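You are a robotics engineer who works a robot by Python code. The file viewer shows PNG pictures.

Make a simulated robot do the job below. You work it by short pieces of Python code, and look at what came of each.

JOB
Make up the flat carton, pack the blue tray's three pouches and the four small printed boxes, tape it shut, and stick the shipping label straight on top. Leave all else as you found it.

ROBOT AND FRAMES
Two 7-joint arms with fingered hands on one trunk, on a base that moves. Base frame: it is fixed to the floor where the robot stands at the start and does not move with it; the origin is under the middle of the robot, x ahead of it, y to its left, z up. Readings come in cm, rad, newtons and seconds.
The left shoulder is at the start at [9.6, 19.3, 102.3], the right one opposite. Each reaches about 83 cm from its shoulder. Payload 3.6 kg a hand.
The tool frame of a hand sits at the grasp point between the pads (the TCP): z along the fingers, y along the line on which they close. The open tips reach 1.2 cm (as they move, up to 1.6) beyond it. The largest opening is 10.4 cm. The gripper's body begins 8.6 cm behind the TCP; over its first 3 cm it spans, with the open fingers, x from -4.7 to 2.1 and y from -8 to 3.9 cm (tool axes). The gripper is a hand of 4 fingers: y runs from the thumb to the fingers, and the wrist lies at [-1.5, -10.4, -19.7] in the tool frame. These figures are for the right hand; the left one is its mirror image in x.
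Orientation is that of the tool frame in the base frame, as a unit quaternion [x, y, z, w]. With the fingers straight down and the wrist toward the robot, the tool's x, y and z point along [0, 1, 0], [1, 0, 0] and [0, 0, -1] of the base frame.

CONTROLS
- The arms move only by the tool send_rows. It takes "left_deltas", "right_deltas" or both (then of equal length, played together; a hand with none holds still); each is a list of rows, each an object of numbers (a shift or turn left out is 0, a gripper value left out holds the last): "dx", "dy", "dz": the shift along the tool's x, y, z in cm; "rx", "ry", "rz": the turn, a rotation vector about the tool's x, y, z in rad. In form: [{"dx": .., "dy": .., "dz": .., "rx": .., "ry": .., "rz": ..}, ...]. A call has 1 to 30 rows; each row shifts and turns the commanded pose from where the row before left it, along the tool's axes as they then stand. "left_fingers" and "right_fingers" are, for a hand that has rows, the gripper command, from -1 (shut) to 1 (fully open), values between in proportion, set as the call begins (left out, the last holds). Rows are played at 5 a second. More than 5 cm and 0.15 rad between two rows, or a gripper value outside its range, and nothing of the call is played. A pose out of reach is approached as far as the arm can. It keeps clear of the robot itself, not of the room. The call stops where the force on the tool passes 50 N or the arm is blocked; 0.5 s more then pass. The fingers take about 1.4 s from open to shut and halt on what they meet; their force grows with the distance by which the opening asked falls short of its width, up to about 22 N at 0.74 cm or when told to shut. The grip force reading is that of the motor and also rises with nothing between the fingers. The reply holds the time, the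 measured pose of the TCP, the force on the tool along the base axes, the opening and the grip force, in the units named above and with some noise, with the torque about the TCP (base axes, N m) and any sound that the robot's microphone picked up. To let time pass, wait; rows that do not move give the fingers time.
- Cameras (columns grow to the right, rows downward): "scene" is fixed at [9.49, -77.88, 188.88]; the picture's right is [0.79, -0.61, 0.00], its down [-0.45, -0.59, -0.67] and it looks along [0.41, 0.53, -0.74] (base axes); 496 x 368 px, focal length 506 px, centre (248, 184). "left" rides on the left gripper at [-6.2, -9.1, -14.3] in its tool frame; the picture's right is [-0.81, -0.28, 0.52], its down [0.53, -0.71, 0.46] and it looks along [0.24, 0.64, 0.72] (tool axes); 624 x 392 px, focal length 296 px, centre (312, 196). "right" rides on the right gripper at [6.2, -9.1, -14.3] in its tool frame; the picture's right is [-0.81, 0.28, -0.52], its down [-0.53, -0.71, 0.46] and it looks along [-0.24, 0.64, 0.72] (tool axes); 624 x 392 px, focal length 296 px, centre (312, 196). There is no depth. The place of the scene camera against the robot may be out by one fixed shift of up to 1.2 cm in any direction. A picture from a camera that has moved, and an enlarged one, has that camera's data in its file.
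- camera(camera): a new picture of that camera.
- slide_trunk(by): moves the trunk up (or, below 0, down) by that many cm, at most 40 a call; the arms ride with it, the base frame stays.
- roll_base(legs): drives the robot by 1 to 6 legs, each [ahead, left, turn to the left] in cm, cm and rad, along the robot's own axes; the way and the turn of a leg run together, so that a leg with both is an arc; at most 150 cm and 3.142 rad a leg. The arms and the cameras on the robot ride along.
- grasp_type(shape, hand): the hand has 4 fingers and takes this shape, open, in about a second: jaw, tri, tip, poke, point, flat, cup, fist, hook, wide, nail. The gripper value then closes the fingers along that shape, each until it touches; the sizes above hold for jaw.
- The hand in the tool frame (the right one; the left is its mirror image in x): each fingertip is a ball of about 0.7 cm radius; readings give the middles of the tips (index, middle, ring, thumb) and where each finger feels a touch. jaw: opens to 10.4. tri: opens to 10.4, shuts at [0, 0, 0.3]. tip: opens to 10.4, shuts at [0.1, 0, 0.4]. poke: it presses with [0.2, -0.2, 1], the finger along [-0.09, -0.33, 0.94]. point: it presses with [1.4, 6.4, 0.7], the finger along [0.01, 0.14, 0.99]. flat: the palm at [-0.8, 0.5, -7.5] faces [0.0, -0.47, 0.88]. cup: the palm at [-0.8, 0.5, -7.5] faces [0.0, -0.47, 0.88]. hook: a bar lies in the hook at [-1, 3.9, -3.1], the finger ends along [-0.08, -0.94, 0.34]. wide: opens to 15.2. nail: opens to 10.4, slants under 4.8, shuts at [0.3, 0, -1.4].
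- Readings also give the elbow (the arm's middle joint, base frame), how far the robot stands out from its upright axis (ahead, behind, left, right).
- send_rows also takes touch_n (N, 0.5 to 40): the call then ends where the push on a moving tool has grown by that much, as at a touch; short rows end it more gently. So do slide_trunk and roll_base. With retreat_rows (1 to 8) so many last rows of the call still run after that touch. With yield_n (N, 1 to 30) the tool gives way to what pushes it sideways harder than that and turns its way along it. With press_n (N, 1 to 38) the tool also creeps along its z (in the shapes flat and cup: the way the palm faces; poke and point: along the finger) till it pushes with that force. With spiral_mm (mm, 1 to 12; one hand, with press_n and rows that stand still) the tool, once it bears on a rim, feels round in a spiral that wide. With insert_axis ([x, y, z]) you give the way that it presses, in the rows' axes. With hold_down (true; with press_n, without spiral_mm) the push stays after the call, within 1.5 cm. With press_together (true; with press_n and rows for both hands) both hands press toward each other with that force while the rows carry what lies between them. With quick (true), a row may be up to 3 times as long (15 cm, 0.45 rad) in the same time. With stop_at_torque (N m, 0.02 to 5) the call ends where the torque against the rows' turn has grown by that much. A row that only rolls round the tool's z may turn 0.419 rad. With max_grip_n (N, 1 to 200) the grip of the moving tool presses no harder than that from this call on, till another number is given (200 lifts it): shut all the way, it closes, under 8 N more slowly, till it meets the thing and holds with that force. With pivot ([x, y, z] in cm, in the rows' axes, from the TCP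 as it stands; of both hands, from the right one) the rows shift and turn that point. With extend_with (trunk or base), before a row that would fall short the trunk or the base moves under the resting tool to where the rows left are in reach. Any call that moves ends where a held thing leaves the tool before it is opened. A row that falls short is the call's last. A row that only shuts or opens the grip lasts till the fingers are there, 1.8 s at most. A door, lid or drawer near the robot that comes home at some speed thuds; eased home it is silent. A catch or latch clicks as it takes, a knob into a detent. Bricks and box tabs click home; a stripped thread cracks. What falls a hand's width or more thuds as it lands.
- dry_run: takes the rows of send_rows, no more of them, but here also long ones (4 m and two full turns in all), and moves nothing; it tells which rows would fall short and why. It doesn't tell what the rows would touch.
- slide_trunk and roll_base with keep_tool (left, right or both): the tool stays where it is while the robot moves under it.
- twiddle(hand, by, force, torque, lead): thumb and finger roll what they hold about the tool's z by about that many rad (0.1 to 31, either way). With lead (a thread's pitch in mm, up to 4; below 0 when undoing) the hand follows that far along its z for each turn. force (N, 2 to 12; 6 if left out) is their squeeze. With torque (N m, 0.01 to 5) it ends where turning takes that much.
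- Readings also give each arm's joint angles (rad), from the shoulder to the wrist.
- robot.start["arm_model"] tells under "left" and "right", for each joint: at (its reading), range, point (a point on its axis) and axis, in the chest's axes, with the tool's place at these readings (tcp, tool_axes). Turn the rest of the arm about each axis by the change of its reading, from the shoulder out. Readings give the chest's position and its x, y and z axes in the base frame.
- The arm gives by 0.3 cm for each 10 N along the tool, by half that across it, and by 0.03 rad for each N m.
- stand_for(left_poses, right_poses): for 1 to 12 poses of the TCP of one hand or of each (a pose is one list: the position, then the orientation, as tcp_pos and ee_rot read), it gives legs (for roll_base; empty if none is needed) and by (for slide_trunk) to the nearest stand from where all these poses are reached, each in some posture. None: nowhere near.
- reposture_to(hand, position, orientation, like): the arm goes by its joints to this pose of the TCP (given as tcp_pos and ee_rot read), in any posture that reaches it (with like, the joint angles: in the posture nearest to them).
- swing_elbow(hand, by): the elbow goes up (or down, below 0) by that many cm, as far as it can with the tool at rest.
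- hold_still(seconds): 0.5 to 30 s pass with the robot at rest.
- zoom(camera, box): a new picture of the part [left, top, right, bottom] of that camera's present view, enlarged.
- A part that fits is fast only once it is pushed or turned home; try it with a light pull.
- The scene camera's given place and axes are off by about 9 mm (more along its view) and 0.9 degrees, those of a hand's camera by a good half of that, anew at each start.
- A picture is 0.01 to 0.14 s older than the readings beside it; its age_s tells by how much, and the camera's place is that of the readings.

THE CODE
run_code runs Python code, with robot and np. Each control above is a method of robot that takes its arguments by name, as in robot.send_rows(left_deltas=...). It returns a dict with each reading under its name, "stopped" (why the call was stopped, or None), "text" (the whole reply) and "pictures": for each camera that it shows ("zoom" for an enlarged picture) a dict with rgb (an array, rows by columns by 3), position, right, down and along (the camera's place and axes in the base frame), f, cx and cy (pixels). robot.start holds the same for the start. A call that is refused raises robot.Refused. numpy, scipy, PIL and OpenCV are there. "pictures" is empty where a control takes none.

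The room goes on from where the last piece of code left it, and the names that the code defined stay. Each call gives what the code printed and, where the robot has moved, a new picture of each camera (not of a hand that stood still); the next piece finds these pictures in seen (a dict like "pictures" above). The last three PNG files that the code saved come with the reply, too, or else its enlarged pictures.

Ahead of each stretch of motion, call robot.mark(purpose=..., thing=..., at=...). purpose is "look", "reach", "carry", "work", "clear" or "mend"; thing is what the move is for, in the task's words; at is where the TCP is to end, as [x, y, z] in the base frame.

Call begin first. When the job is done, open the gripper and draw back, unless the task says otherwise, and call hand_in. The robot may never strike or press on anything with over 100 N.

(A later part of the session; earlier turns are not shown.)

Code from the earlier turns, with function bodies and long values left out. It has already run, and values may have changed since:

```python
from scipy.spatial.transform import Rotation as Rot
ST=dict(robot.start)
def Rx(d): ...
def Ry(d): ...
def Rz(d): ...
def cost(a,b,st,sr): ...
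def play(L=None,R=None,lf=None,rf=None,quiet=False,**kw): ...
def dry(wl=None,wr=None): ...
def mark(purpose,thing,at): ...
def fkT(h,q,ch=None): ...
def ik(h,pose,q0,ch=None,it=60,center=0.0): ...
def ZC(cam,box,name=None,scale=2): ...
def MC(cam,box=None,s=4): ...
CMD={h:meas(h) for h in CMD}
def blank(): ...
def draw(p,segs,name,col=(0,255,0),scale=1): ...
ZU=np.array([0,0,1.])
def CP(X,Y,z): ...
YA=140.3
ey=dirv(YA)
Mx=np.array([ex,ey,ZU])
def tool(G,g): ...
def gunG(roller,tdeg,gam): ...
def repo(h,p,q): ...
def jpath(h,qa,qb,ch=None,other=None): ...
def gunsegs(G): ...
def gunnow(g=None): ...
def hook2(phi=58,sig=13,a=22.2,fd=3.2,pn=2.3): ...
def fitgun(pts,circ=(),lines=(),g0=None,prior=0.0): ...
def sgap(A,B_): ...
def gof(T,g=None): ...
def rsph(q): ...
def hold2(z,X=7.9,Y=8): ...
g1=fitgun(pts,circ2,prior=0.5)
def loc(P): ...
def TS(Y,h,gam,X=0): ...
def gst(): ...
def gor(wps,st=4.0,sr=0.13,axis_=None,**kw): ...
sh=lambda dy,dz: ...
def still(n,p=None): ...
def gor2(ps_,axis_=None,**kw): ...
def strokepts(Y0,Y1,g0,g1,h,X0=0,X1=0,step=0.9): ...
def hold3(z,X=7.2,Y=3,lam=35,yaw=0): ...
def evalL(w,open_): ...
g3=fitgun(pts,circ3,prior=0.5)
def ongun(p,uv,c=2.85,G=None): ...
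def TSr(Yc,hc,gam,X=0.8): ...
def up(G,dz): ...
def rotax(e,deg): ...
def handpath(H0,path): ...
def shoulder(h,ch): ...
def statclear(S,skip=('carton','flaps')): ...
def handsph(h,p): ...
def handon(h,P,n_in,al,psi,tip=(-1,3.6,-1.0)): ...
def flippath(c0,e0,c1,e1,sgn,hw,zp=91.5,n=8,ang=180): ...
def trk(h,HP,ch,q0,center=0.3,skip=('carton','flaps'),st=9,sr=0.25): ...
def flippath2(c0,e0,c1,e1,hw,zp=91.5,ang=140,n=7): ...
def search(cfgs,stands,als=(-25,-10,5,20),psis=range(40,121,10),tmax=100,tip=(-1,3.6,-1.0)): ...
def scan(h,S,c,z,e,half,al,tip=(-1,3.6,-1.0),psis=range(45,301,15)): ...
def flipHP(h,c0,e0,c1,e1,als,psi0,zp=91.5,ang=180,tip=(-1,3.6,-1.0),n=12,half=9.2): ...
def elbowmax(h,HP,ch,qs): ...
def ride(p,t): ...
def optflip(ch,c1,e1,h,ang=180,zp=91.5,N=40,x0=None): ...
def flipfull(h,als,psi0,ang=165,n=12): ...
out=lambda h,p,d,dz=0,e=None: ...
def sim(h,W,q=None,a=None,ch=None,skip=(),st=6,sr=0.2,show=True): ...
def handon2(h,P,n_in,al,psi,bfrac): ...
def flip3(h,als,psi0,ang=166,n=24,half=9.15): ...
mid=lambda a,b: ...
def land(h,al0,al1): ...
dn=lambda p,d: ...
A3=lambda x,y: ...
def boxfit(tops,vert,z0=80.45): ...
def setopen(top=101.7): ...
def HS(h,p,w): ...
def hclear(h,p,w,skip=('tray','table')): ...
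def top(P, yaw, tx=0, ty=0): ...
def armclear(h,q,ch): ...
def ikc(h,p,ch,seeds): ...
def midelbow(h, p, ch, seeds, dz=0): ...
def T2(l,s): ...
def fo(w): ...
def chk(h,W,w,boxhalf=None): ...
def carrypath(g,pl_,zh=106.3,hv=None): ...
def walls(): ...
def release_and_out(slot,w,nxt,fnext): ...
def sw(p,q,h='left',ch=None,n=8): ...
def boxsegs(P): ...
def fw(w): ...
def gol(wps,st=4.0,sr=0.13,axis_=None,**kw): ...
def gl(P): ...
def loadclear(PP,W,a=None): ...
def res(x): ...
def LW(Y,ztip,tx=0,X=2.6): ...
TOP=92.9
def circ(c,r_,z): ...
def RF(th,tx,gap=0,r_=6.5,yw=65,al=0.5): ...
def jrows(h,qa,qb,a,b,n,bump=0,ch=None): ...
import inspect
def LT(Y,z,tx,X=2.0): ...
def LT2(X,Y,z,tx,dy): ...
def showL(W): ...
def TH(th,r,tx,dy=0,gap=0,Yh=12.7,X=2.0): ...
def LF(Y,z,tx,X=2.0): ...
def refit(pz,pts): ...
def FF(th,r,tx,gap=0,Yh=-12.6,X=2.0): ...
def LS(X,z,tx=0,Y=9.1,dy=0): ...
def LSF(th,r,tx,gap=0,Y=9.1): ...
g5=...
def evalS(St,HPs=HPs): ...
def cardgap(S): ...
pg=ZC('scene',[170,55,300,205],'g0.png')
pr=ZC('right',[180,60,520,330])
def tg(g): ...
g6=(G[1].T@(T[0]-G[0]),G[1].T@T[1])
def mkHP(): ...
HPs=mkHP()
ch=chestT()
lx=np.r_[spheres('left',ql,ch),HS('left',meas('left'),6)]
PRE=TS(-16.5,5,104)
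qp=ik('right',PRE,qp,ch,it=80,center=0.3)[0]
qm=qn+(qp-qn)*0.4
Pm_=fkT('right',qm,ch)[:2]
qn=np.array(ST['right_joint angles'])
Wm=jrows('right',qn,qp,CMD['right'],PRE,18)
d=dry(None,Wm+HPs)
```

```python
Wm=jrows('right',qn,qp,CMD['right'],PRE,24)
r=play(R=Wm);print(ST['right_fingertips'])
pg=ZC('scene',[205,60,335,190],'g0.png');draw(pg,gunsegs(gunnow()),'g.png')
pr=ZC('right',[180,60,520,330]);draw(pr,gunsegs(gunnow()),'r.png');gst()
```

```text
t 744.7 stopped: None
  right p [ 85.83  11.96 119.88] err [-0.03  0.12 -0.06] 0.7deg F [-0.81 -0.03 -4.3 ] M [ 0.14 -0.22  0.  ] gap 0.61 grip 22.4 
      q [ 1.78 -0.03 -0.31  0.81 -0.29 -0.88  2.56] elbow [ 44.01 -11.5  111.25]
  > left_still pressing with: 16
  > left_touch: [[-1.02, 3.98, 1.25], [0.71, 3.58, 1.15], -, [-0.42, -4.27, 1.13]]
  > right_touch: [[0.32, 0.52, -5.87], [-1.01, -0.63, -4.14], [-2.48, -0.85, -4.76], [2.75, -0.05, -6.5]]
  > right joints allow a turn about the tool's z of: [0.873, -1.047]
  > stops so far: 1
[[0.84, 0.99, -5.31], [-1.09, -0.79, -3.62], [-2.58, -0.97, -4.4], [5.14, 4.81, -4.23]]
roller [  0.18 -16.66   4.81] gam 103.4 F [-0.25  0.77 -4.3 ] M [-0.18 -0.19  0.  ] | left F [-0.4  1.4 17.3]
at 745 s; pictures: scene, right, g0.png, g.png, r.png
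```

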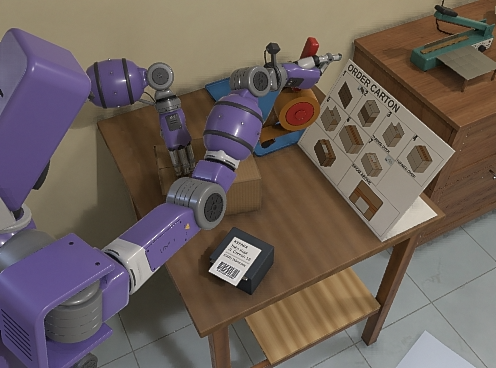

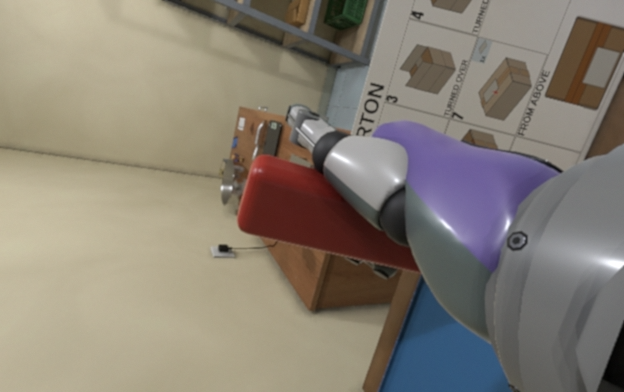

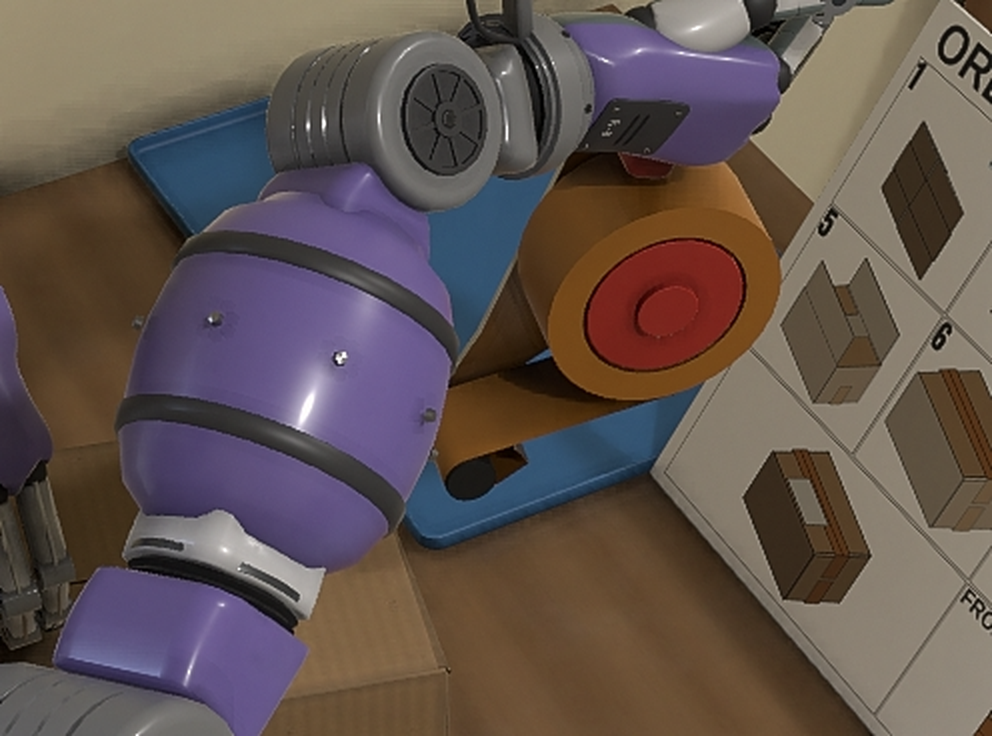

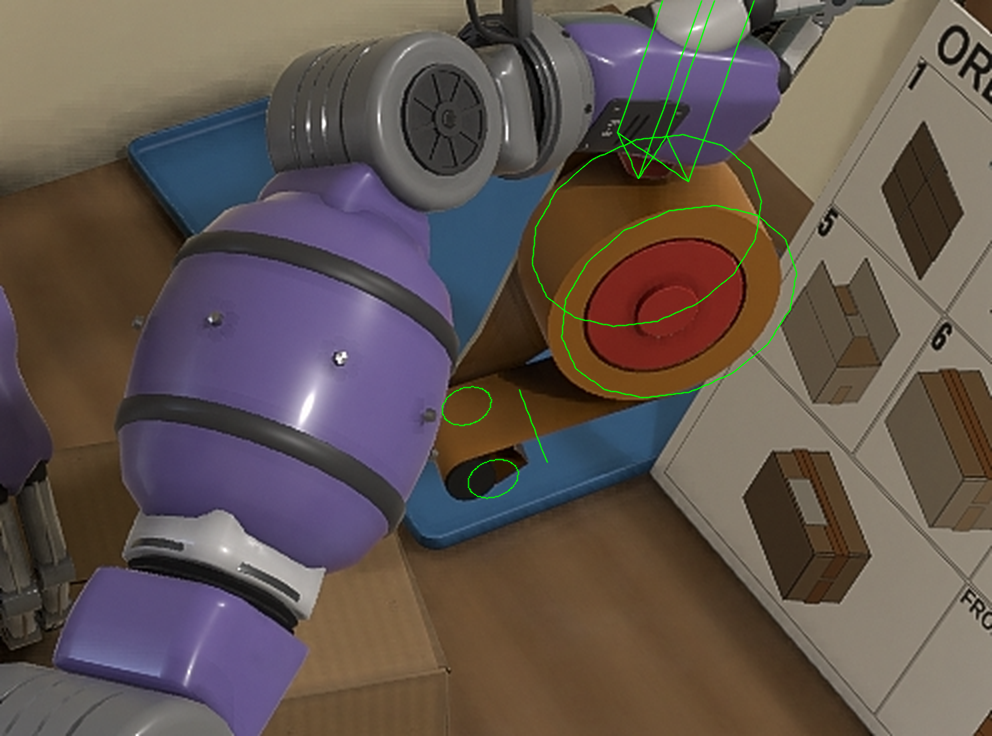

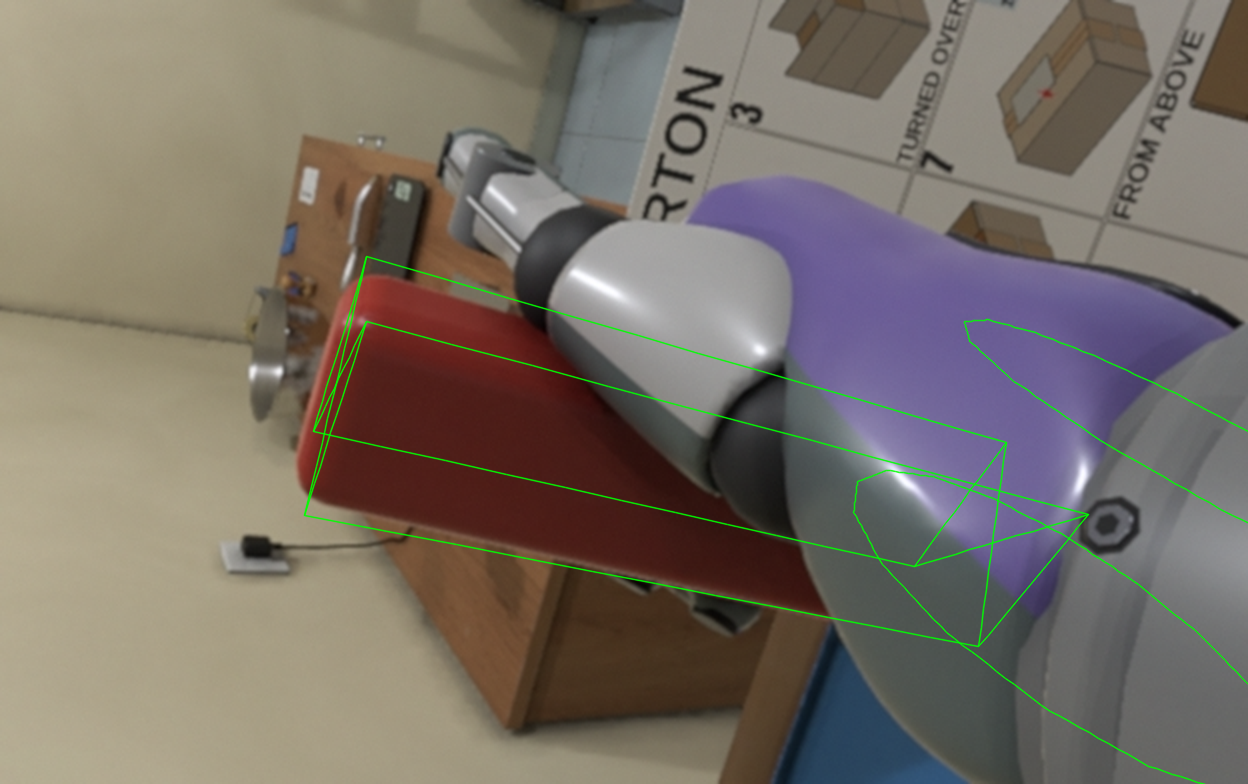

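```python
pl=ZC('left',[0,0,624,392]);draw(pl,gunsegs(gunnow()),'l.png')
pg2=MC('scene',[250,85,325,160],5);draw(pg2,gunsegs(gunnow()),'g.png');print(pg2['rgb'].shape)
pg3=ZC('scene',[285,25,350,85],'g3.png');draw(pg3,gunsegs(gunnow()),'g3.png')
```

```text
(1840, 2480, 3)
at 745 s; pictures: l.png, g3.png
```

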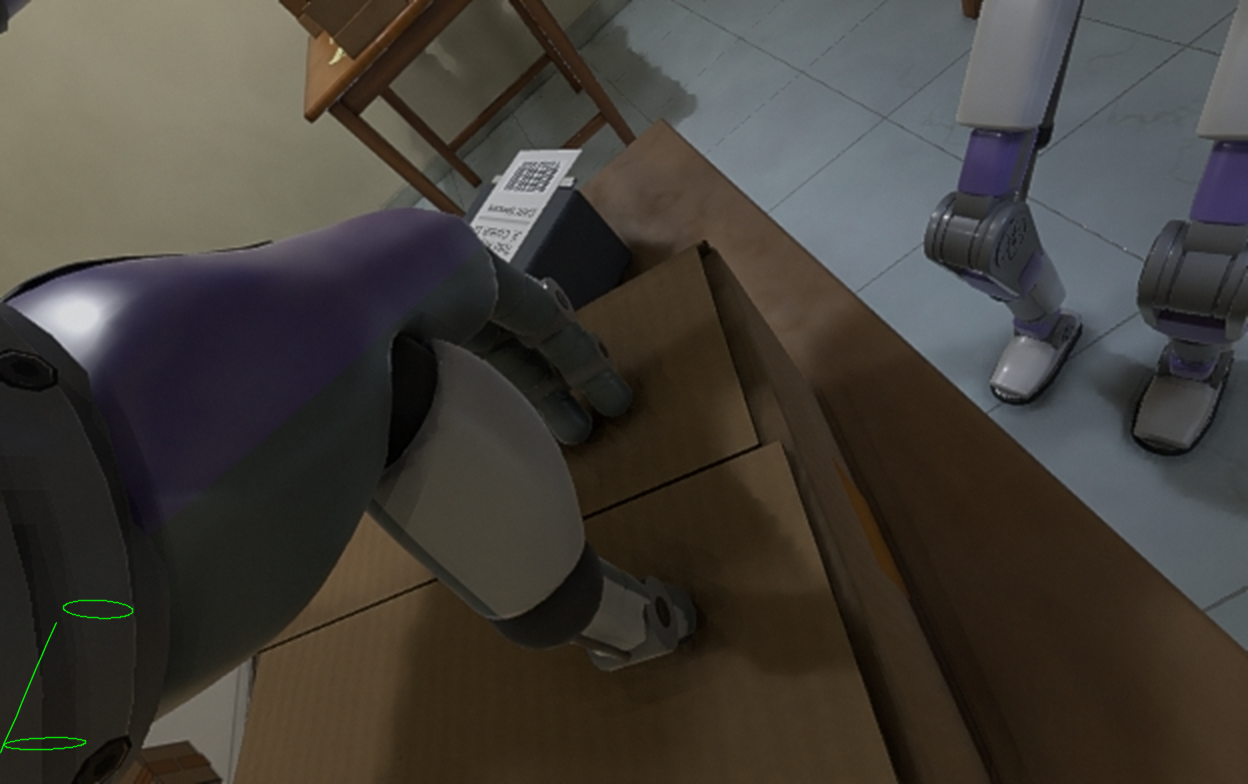

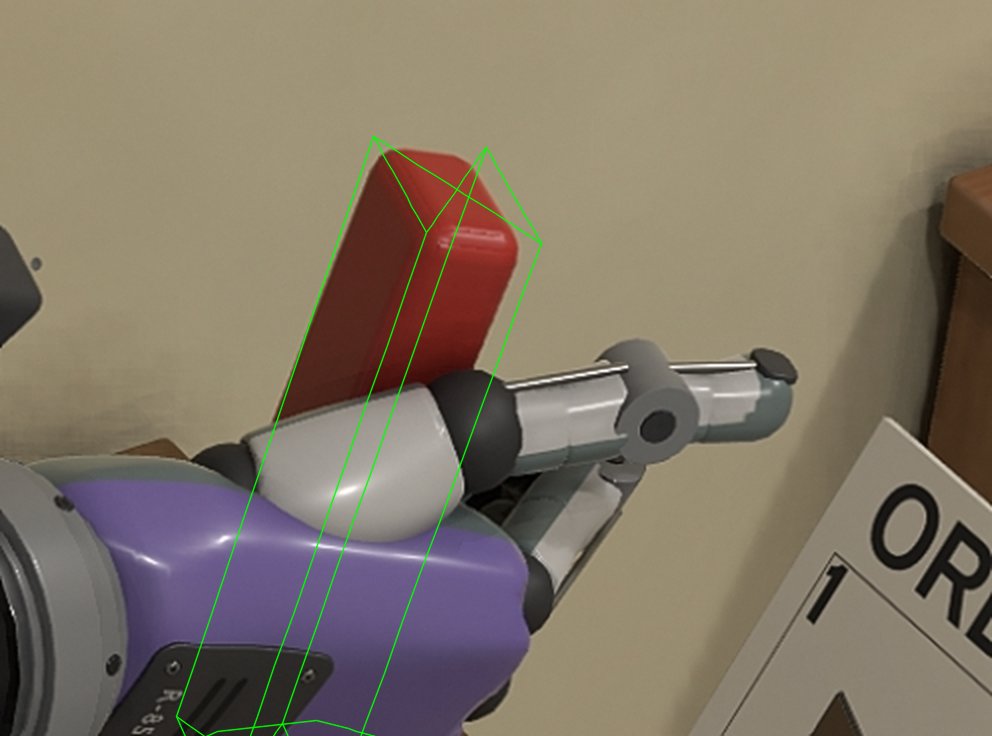

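```python
src=inspect.getsource(fitgun).replace('def fitgun(pts,circ=(),lines=(),g0=None,prior=0.0):','def fitgun2(pts,circ=(),lines=(),g0=None,prior=0.0,tch=()):').replace("        return np.r_[o,prior*x[:3]]","        Tm=meas('right')\n        for pt,ax,val,wt in tch:o.append(wt*((G[1].T@(Tm[0]+Tm[1]@np.array(pt)-G[0]))[ax]-val))\n        return np.r_[o,prior*x[:3]]")
exec(src)
tc_=ST['right_touch']
g7=fitgun2([(pg,(470,479),(0,0,-2.55)),(pg,(665,304),(10.5,5.95,-2.55)),(pg3,(447,195),(29.2,3.6,0)),(pg,(525,461),(1.1,2.35,-2.55))],
  circ=[(pg,[(548,325),(780,280),(620,399),(705,208),(590,245),(740,350)],(10.5,5.95,-2.55,5.4)),(pg,[(518,262),(545,185),(735,170)],(10.5,5.95,2.55,5.4))],
  lines=[(pr,[(325,505),(825,613)],((16.4,2.7,1.45),(29.4,2.7,1.45))),(pr,[(390,276),(520,313)],((16.4,4.5,-1.45),(29.4,4.5,-1.45)))],
  tch=[(tc_[1],2,1.55,1),(tc_[2],2,1.55,1),(tc_[0],1,4.62,1),(tc_[3],2,-1.55,0.5)],g0=g6)
print(g7[0],np.degrees(Rot.from_matrix(g7[1]).as_euler('ZXY')));g_act=g7;gst()
draw(pg,gunsegs(gunnow()),'g.png');print(Mx@gunnow()[1])
```

```text
shift [-0.01 -0.37 -0.04] rot [1.2 0.1 1.9] res [ 0.11 -0.09 -0.06  0.02 -0.    0.09  0.07 -0.01  0.11  0.04  0.08  0.11  0.01  0.14  0.15  0.01  0.06  0.09  0.01 -0.12 -0.16  0.17  0.13 -0.13 -0.01 -0.   -0.   -0.  ]
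[24.4   6.76  4.76] [ 16.13 -25.18  17.31]
roller [  0.11 -15.62   5.18] gam 105.3 F [-0.25  0.77 -4.3 ] M [-0.18 -0.19  0.  ] | left F [-0.4  1.4 17.3]
[[-0.    0.02  1.  ]
 [-0.26 -0.96  0.01]
 [ 0.96 -0.26  0.01]]
at 745 s; pictures: g.png
```

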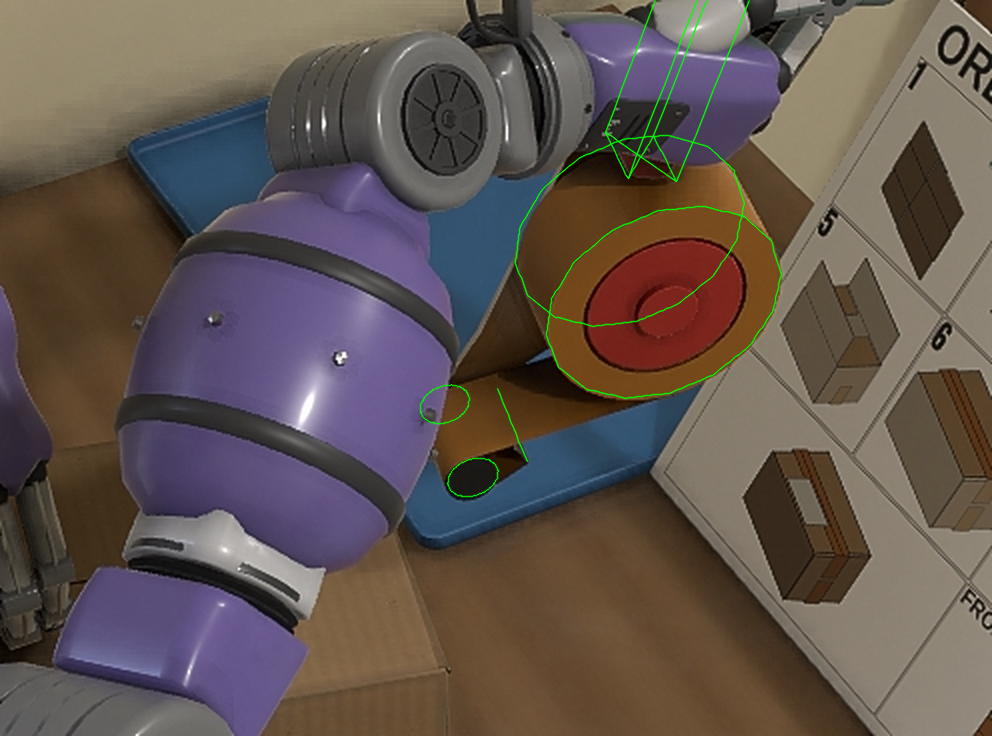

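```python
def TS(Y,h,gam,X=0,dy=0): return tool(gunG(CP(X,Y,TOP+h),YA+dy,gam),g_act)
W=[TS(-15.7,0,109,0,0.5),TS(-15.3,-4.4,112,0,1),TS(-14.5,-5.2,113,0,1)]
d=dry(None,W+[TS(-13.5,-5.2,113,0,1),TS(-14,0.5,110)])
mark('work','tape on the top seam of the carton',TS(-14,-5.2,113)[0])
r=gor(W,st=2.0,sr=0.06)
r=gor2(still(9),axis_=ey,press_n=4.5)
print(ST['right_fingertips'],ST['right_touch'],np.array(ST['right_joint angles']))
pg=ZC('scene',[225,100,325,200],'g0.png');draw(pg,gunsegs(gunnow()),'g.png')
```

```text
every row is in reach
right fingertips at the last pose, as now bent (base frame): [[83.1, -6.7, 114.1], [83.0, -3.7, 113.4], [81.9, -3.3, 112.3], [87.1, -10.7, 115.7]]
  > stops so far: 1
roller [ -0.27 -14.52  -5.21] gam 113.0 F [-0.61  0.6  -4.2 ] M [-0.27 -0.23  0.04] | left F [-1.  -0.9 16.5]
  > right_mean force: [0.78, -0.39, -3.97]
roller [ -0.03 -13.88  -5.33] gam 112.5 F [ 0.52 -2.07 -3.  ] M [-0.55 -0.17  0.14] | left F [-0.8  1.2 15.5]
[[0.84, 0.99, -5.31], [-1.09, -0.79, -3.62], [-2.58, -0.97, -4.4], [5.14, 4.81, -4.23]] [[0.25, 0.41, -5.79], [-0.97, -0.58, -4.07], [-2.55, -0.95, -4.67], [2.75, -0.08, -6.48]] [ 1.67 -0.03 -0.31  0.7  -0.29 -0.77  2.66]
at 749 s; pictures: scene, right, g0.png, g.png
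```

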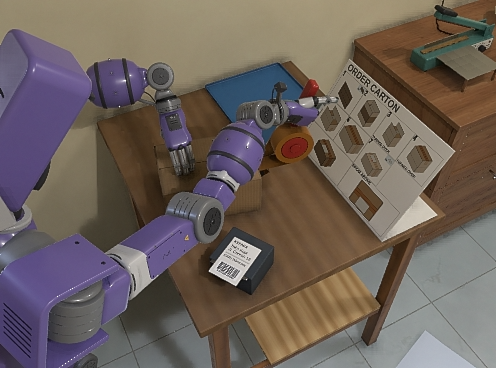

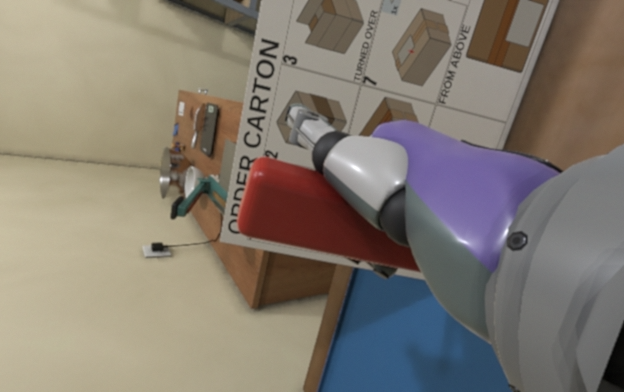

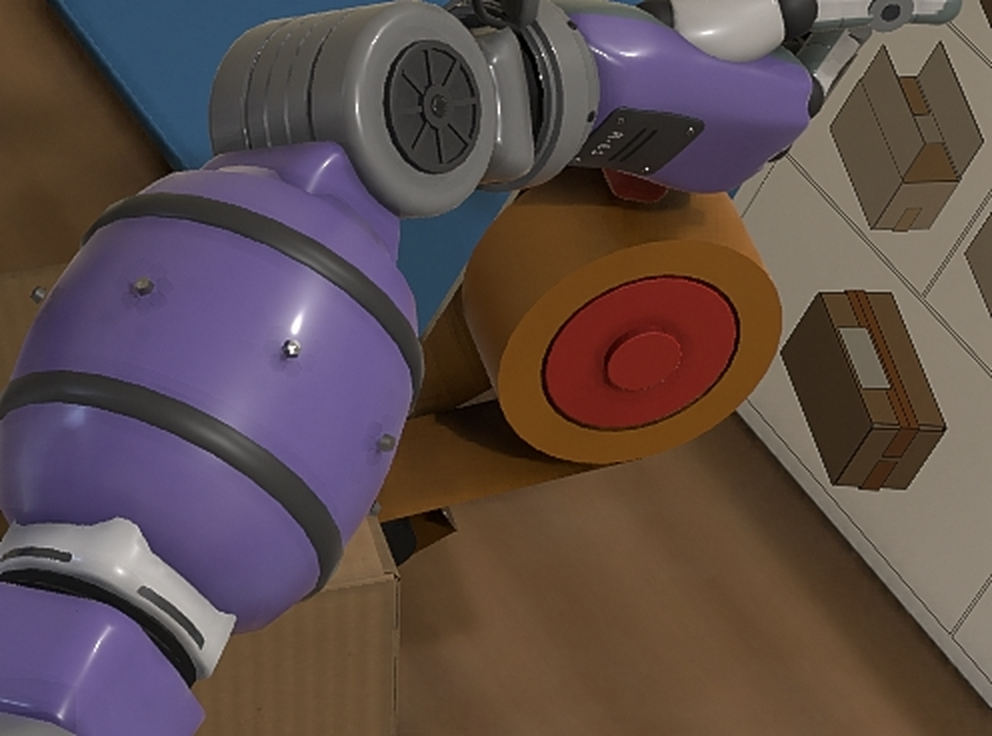

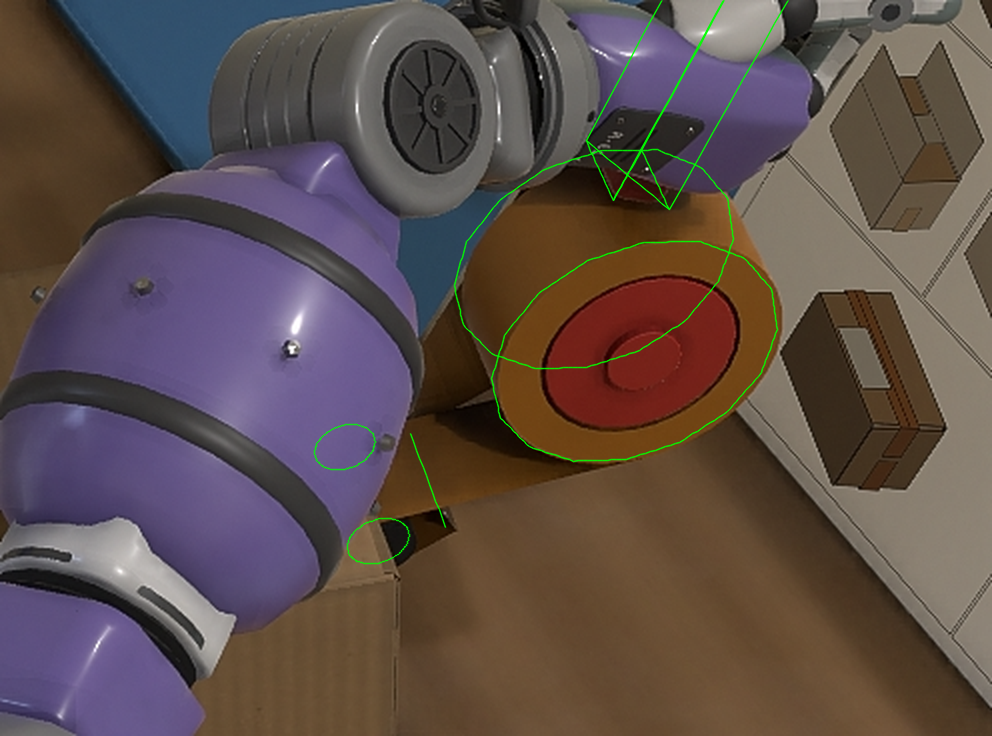

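```python
r=gor2(still(10),axis_=ey,press_n=5.0)
print(r['text'].count('rip'),ST['right_fingertips'],ST['right_touch'])
pg=ZC('scene',[225,100,325,200],'g0.png');draw(pg,gunsegs(gunnow()),'g.png')
```

```text
> right_mean force: [1.54, -0.81, -3.83]
roller [  0.02 -13.39  -5.45] gam 112.4 F [-0.36 -1.82 -3.6 ] M [-0.51 -0.17  0.15] | left F [-0.9  1.5 16.6]
0 [[0.82, 0.9, -5.35], [-1.1, -0.79, -3.86], [-2.58, -0.97, -4.4], [5.14, 4.81, -4.23]] [[0.34, 0.41, -5.86], [-0.98, -0.71, -4.05], [-2.44, -0.8, -4.76], [2.76, -0.12, -6.55]]
at 752 s; pictures: scene, right, g0.png, g.png
```

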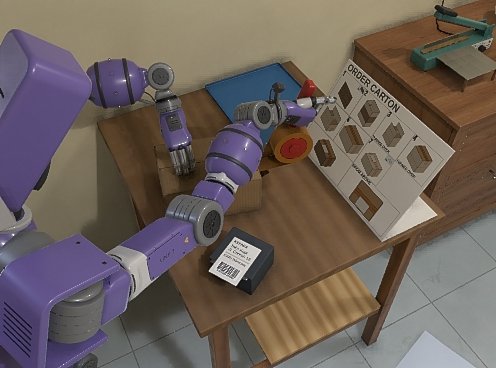

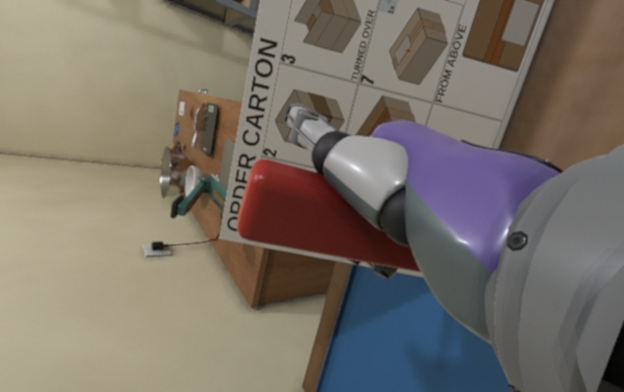

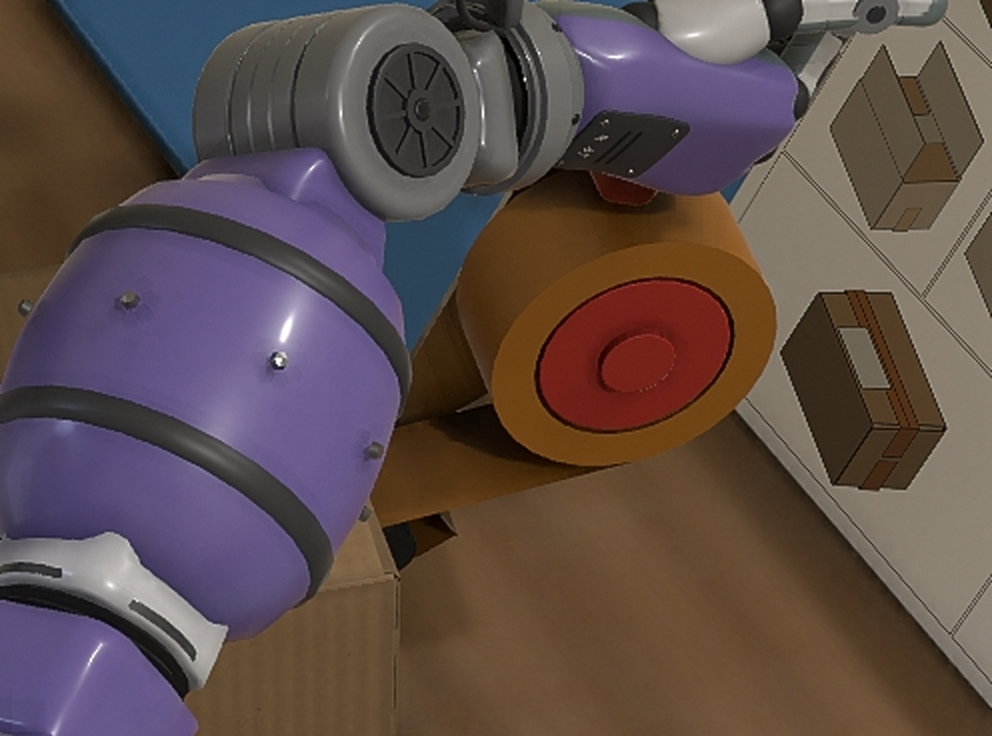

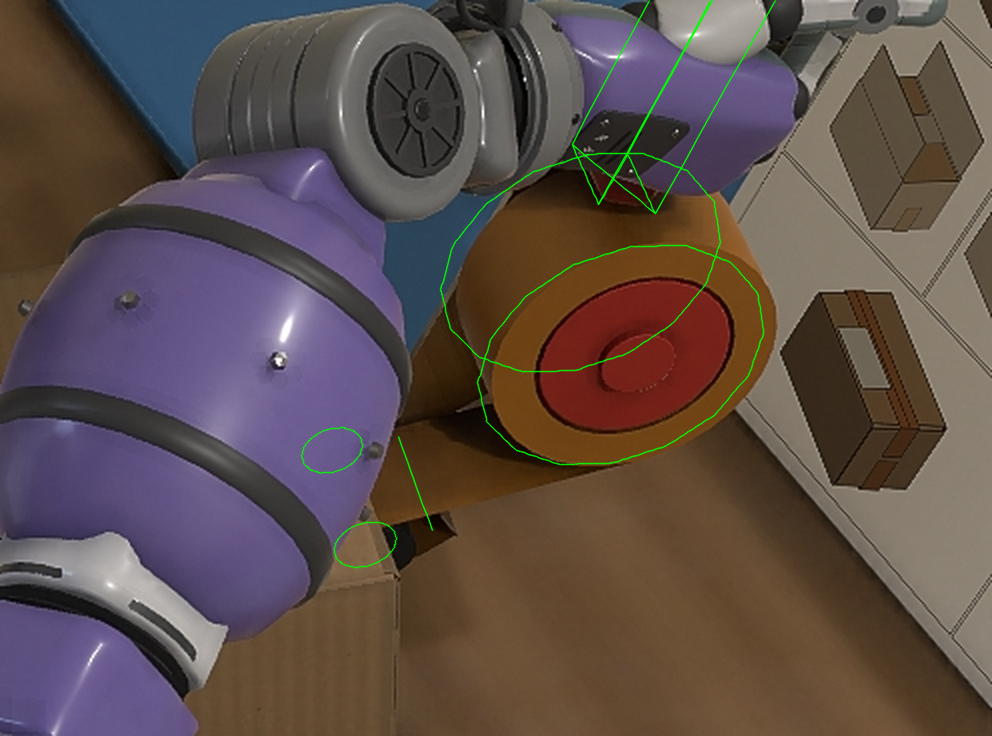

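```python
def refitg(pg,roll,circ1,blade=None,roller=None,extra=(),tch=True,prior=0.3):
    pts=[(pg,roll,(10.5,5.95,-2.55))]+list(extra)
    if blade: pts.append((pg,blade,(1.1,2.35,-2.55)))
    if roller: pts.append((pg,roller,(0,0,-2.55)))
    t=ST['right_touch'];tc=[(t[1],2,1.55,1)] if tch else []
    g=fitgun2(pts,circ=[(pg,circ1,(10.5,5.95,-2.55,5.4))],tch=tc,g0=g_act,prior=prior)
    print(g[0].round(2),np.degrees(Rot.from_matrix(g[1]).as_euler('ZXY')).round(1));return g
g8=refitg(pg,(635,354),[(492,385),(776,322),(590,465),(685,244),(540,290),(735,405)],blade=(456,533))
g_act=g8;gst()
G=gunnow();piv=G[0]+G[1]@np.array([24.0,3.6,0]);c0=CMD['right']
def wind(deg,c0=c0,piv=piv):
    R_=Rot.from_rotvec(G[1][:,2]*np.radians(deg)).as_matrix();return (piv+R_@(c0[0]-piv),R_@c0[1])
print(loc(gof(wind(5))[0]))
dry(None,[wind(10),wind(20)]);sim('right',[wind(10),wind(20)]);blank()
```

```text
shift [-0.14 -0.02  0.25] rot [-0.3 -0.2 -3.3] res [-0.02  0.05  0.01  0.    0.04  0.03  0.05  0.09  0.07  0.02  0.03 -0.04 -0.01  0.07]
[24.38  6.9   4.52] [ 19.4 -24.8  17.4]
roller [  0.22 -14.42  -6.21] gam 109.2 F [-0.36 -1.82 -3.6 ] M [-0.51 -0.17  0.15] | left F [-0.9  1.5 16.6]
[  0.21 -12.42  87.9 ]
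every row is in reach
right fingertips at the last pose, as now bent (base frame): [[83.0, -6.6, 107.2], [82.7, -3.6, 107.1], [81.3, -3.0, 106.5], [87.3, -10.6, 106.6]]
  r [ 1.7 -0.1 -0.1  0.7 -0.3 -0.9  2.5] e0.00 m0.30 (14.5, 'carton', 12) elb [ 43. -10. 109.] 
  r [ 1.8 -0.1  0.   0.5 -0.2 -1.   2.5] e0.00 m0.28 (15.1, 'carton', 12) elb [ 43. -10. 112.]
at 752 s; pictures: scene, x.png
```

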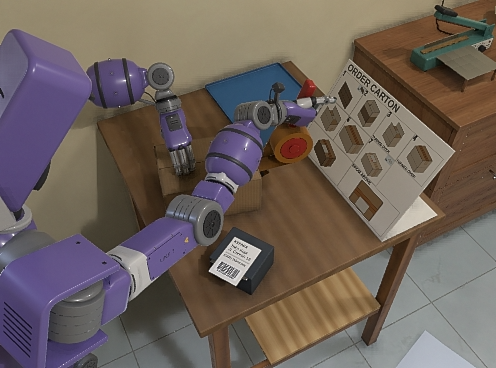

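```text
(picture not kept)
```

```python
W=[(wind(d)[0]+min(d/4,1)*0.9*ZU,wind(d)[1]) for d in np.arange(1,13)*1.0]
r=gor2(W,touch_n=2.8)
print(ST['right_fingertips'],ST['right_touch'],np.array(ST['right_joint angles']))
pg=ZC('scene',[225,100,325,200],'g0.png');draw(pg,gunsegs(gunnow()),'g.png')
pr=ZC('right',[180,60,520,330],'r.png')
```

```text
roller [  0.   -10.32  -2.57] gam 120.7 F [-0.35 -3.03 -4.  ] M [-0.79 -0.16  0.21] | left F [ 0.9 -0.3 15.8]
[[0.82, 0.39, -5.77], [-0.9, -0.89, -3.85], [-2.73, -0.93, -4.3], [5.14, 4.81, -4.23]] [[0.32, 0.06, -6.5], [-0.94, -0.8, -4.2], [-2.57, -0.82, -4.6], [2.41, -0.81, -7.03]] [ 1.75 -0.03 -0.3   0.66 -0.09 -0.93  2.59]
at 754 s; pictures: scene, right, g0.png, g.png, r.png
```

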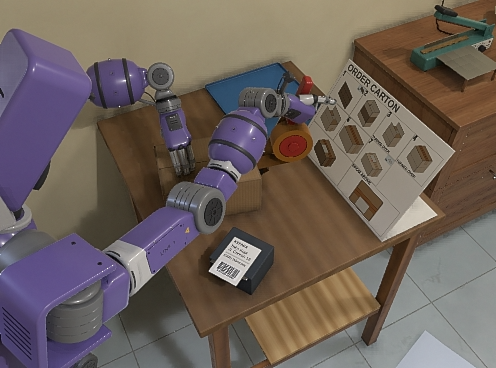

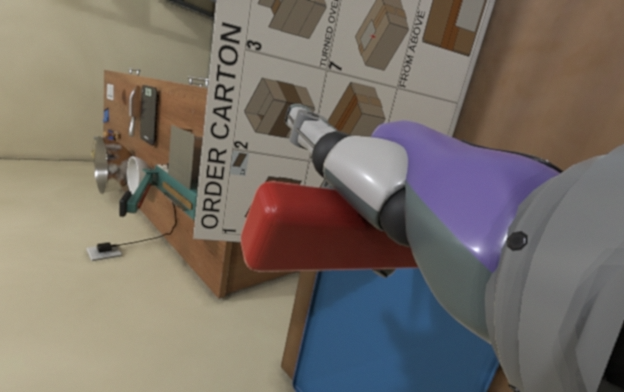

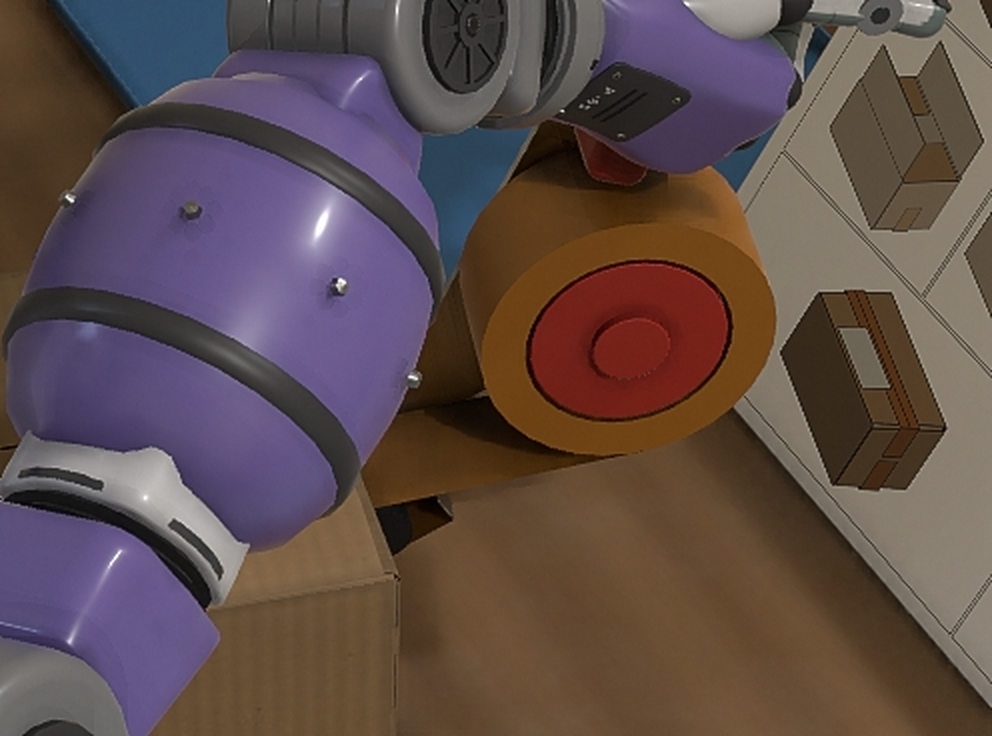

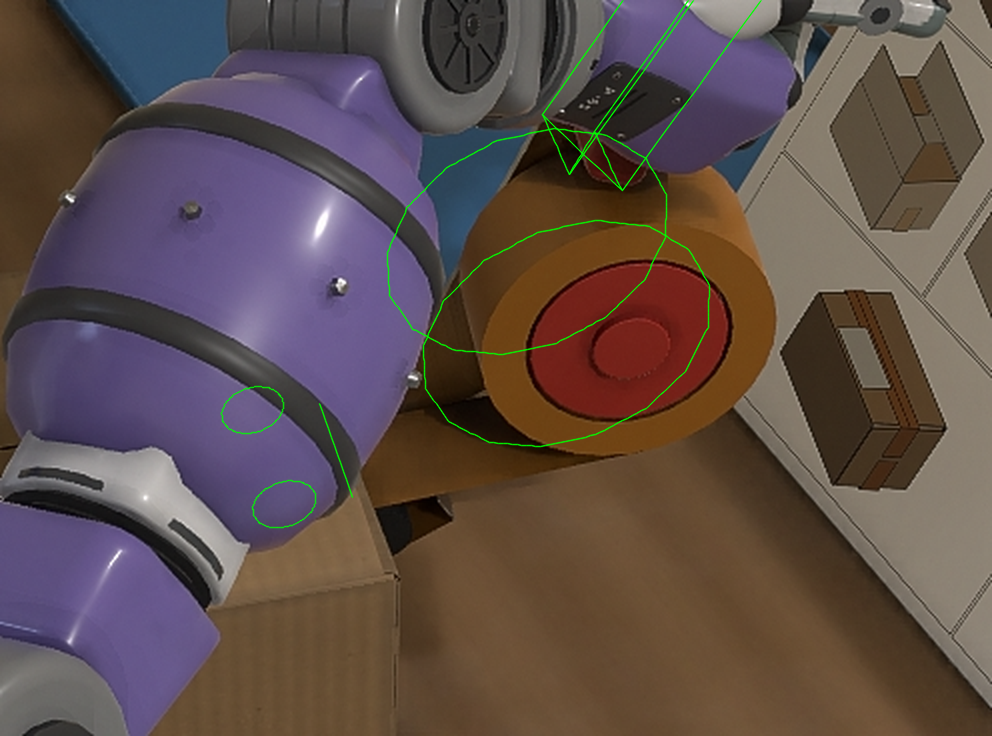

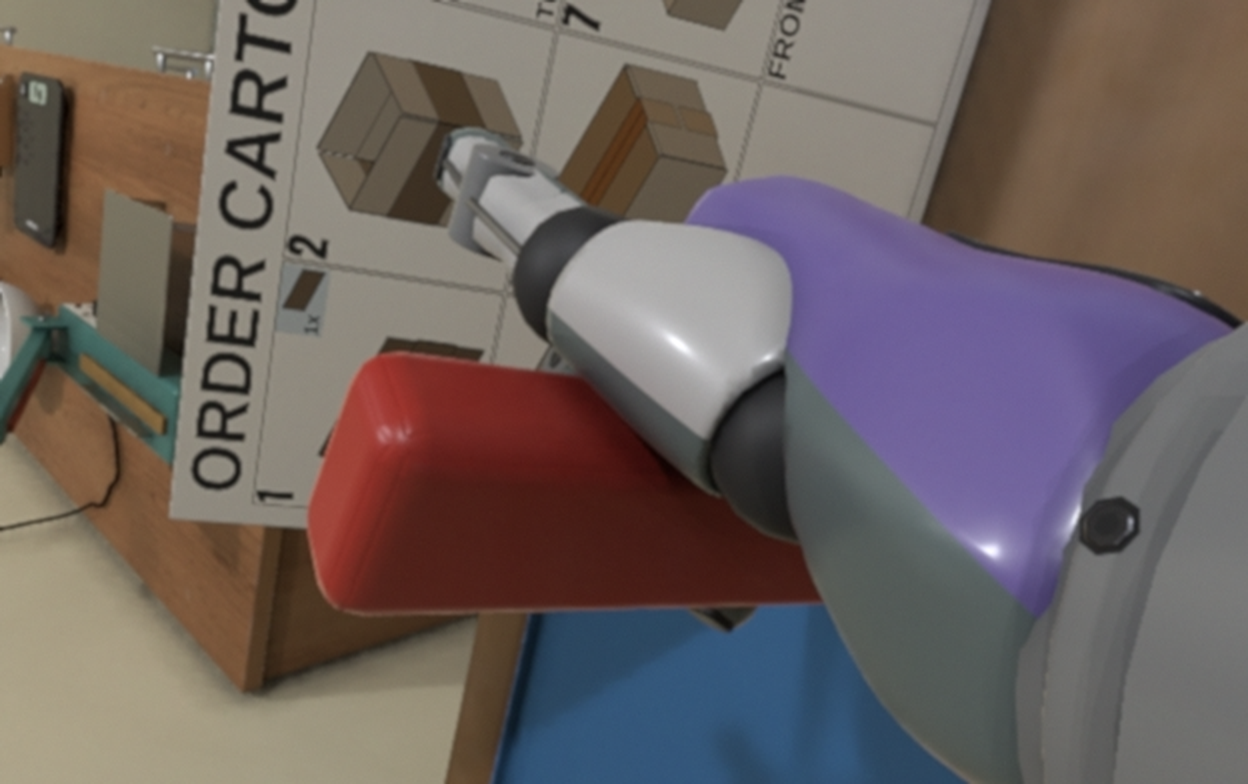

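```python
g9=fitgun2([(pg,(629,340),(10.5,5.95,-2.55)),(pg,(453,519),(1.1,2.35,-2.55))],circ=[(pg,[(482,350),(776,320),(615,453),(650,224),(530,265),(730,412)],(10.5,5.95,-2.55,5.4)),(pg,[(461,275),(500,190),(730,185)],(10.5,5.95,2.55,5.4))],
  lines=[(pr,[(345,612),(815,603)],((16.4,2.7,1.45),(29.4,2.7,1.45))),(pr,[(400,353),(570,375)],((16.4,4.5,-1.45),(29.4,4.5,-1.45)))],tch=[(ST['right_touch'][1],2,1.55,1),(ST['right_touch'][2],2,1.55,1),(ST['right_touch'][0],1,4.62,1)],g0=g8)
print(g9[0].round(2),np.degrees(Rot.from_matrix(g9[1]).as_euler('ZXY')).round(1));g_act=g9;gst()
draw(pg,gunsegs(gunnow()),'g.png')
def hctr(g,a=22): return (g[1].T@(np.array([a,3.6,0])-g[0])).round(2)
print('handle centre in tool', [hctr(g) for g in (g1,g3,g5,g7,g9,hook2())])
def hk(phi,sig,yz,a=22.0,psi=0):
    R_=Rz(sig)@Rx(phi)@Ry(psi);return (np.array([a,3.6,0])-R_@np.array([-1,yz[0],yz[1]]),R_)
GL=gunG(CP(0,-14.45,81.2),YA+1.5,103)
gt=hk(30,13,(2.9,-4.0))
W=[TS(-15.0,-6,107,0,1),TS(-14.8,-10.5,103,0,1.5),tool(GL,g9)]
W2=[tool(GL,hk(-22,26,(1.5,-4.8),psi=10)),tool(GL,hk(0,18,(2.8,-4.1),psi=5)),tool(GL,gt)]
dry(None,W+W2);sim('right',W+W2)
for w in W+W2: print(hclear('right',w,4,skip=()),sgap(HS('right',w,4),lx))
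```

```text
shift [-0.12 -0.13 -0.01] rot [ -7.3   0.7 -13.8] res [-0.01  0.1   0.08 -0.02  0.05  0.03  0.05  0.03  0.06  0.08  0.05  0.16  0.12  0.03  0.15 -0.06 -0.07  0.03  0.02 -0.01 -0.   -0.   -0.  ]
[23.63  6.91  4.99] [ 31.7 -18.6  13.3]
roller [  0.42 -14.65  -5.55] gam 106.9 F [-0.35 -3.03 -4.  ] M [-0.79 -0.16  0.21] | left F [ 0.9 -0.3 15.8]
handle centre in tool [array([-1.5 ,  1.04, -5.29]), array([-1.3 ,  0.84, -5.27]), array([-1.48,  0.42, -5.39]), array([-1.46, -0.12, -6.03]), array([-1.81, -0.27, -5.93]), array([-1.19,  2.26, -4.  ])]
every row is in reach
right fingertips at the last pose, as now bent (base frame): [[77.9, -6.9, 104.1], [75.9, -4.8, 103.4], [75.3, -5.0, 101.8], [83.6, -5.5, 106.6]]
  r [ 1.7 -0.  -0.1  0.7 -0.  -0.9  2.3] e0.00 m0.36 (15.3, 'carton', 12) elb [ 43. -12. 108.] 
  r [ 1.5 -0.1 -0.1  0.9 -0.1 -0.8  2.3] e0.00 m0.32 (11.0, 'carton', 12) elb [ 41. -12. 104.] 
  r [ 1.5 -0.1 -0.   0.9 -0.2 -0.8  2.3] e0.00 m0.29 (9.9, 'carton', 12) elb [ 41. -11. 103.] 
  r [ 1.4 -0.1 -0.1  1.  -0.3 -0.9  2.3] e0.00 m0.27 (9.1, 'carton', 12) elb [ 39. -11. 101.] 
  r [ 1.3  0.1 -0.2  1.2  0.4 -0.7  1.8] e0.00 m0.33 (6.4, 'label', 4) elb [ 40. -17.  98.] 
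  r [ 1.5  0.2 -0.2  0.7  1.7 -0.9  0.6] e0.00 m0.60 (7.3, 'label', 4) elb [ 44. -20. 103.] 
(14.8, 'carton', 14) 17.4
(10.9, 'carton', 15) 13.6
(9.7, 'carton', 15) 12.9
(8.9, 'carton', 14) 10.5
(8.5, 'carton', 16) 14.7
(8.9, 'carton', 16) 19.5
at 754 s; pictures: scene, g.png
```

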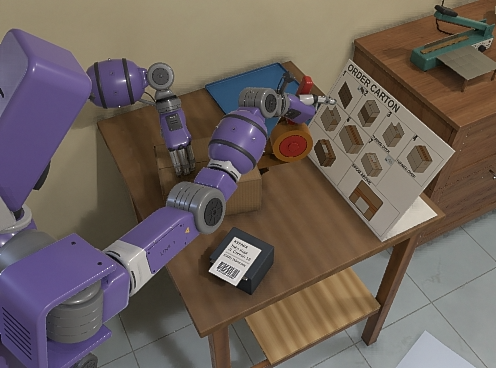

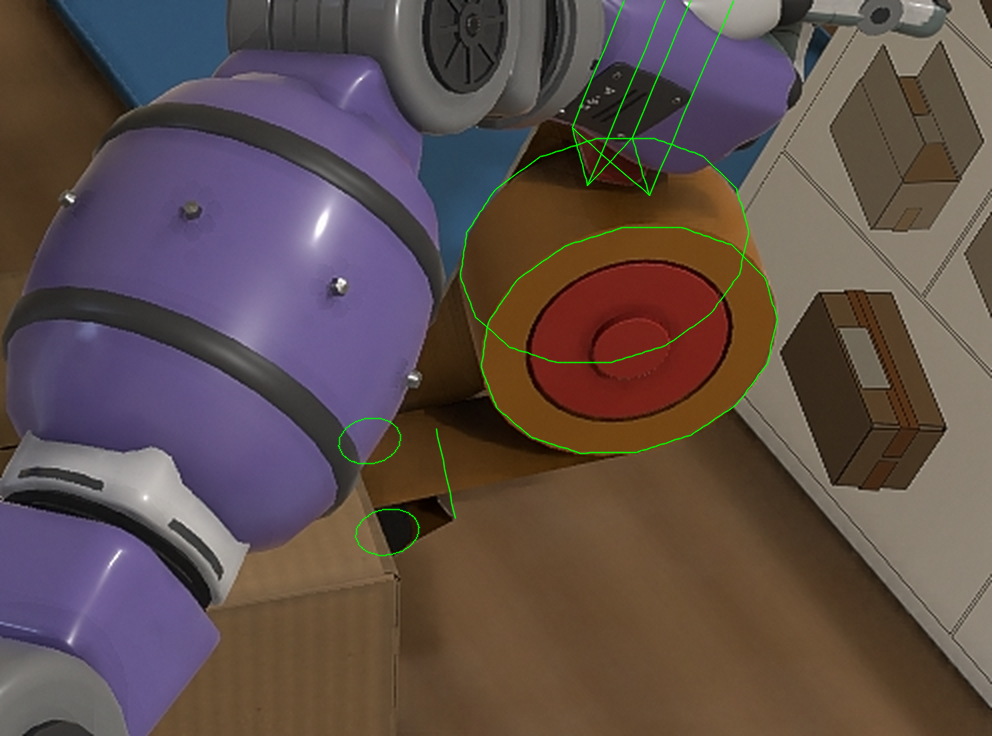

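```python
GL=gunG(CP(0,-14.65,81.0),YA+1.5,102)
W=[TS(-15.2,-5.7,107,0.3,-2),TS(-15.0,-9.8,103,0,1.5)]
mark('mend','tape gun, loose in the hand',tool(GL,g9)[0])
r=gor(W,st=1.5,sr=0.06)
r=gor([tool((GL[0]-0.6*ZU,GL[1]),g9)],st=0.4,touch_n=2.5)
print(ST['right_fingertips'],ST['right_touch'],np.array(ST['right_joint angles']))
pg=ZC('scene',[225,100,325,200],'g0.png');draw(pg,gunsegs(gunnow()),'g.png')
```

```text
> stops so far: 1
roller [ -0.16 -14.81  -9.59] gam 103.3 F [-0.08  0.4  -4.  ] M [-0.19 -0.24 -0.01] | left F [-1.2 -0.3 17.4]
t 758.4 stopped: stopped in row 7 (right hand): the force on the tool changed by as much as was asked; the commanded pose now lies on the row's line, as far along as the tool got
  right p [ 83.73  12.88 102.37] err [ 0.03 -0.08  0.3 ] 0.2deg F [ 1.09 -0.42 -3.6 ] M [ 0.07 -0.37  0.05] gap 0.5 grip 22.5 
      q [ 1.51  0.02 -0.31  0.89 -0.03 -0.8   2.48] elbow [ 42.11 -14.2  102.88]
  > left_still pressing with: 16
  > left_touch: [[-0.98, 4.03, 1.24], [0.67, 3.63, 1.23], -, [-0.42, -4.35, 1.06]]
  > right_touch: [[0.24, -0.18, -6.4], [-0.91, -0.77, -4.17], [-2.6, -0.82, -4.58], [2.21, -0.87, -7.0]]
  > right joints allow a turn about the tool's z of: [0.873, -0.873]
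  > stops so far: 1
  > stopped in row 7 (right hand): the force on the tool changed by as much as was asked; the commanded pose now lies on the row's line, as far along as the tool got
  > stops so far: 1
  > stopped in row 7 (right hand): the force on the tool changed by as much as was asked; the commanded pose now lies on the row's line, as far along as the tool got
roller [ -0.15 -14.71 -12.19] gam 102.0 F [-0.12 -1.16 -3.6 ] M [-0.34 -0.17  0.05] | left F [ 0.6  0.8 15.8]
[[0.83, 0.37, -5.97], [-0.9, -0.89, -3.85], [-2.69, -1.04, -4.26], [5.14, 4.81, -4.23]] [[0.24, -0.18, -6.4], [-0.91, -0.77, -4.17], [-2.6, -0.82, -4.58], [2.21, -0.87, -7.0]] [ 1.51  0.02 -0.31  0.89 -0.03 -0.8   2.48]
at 758 s; pictures: scene, right, g0.png, g.png
```

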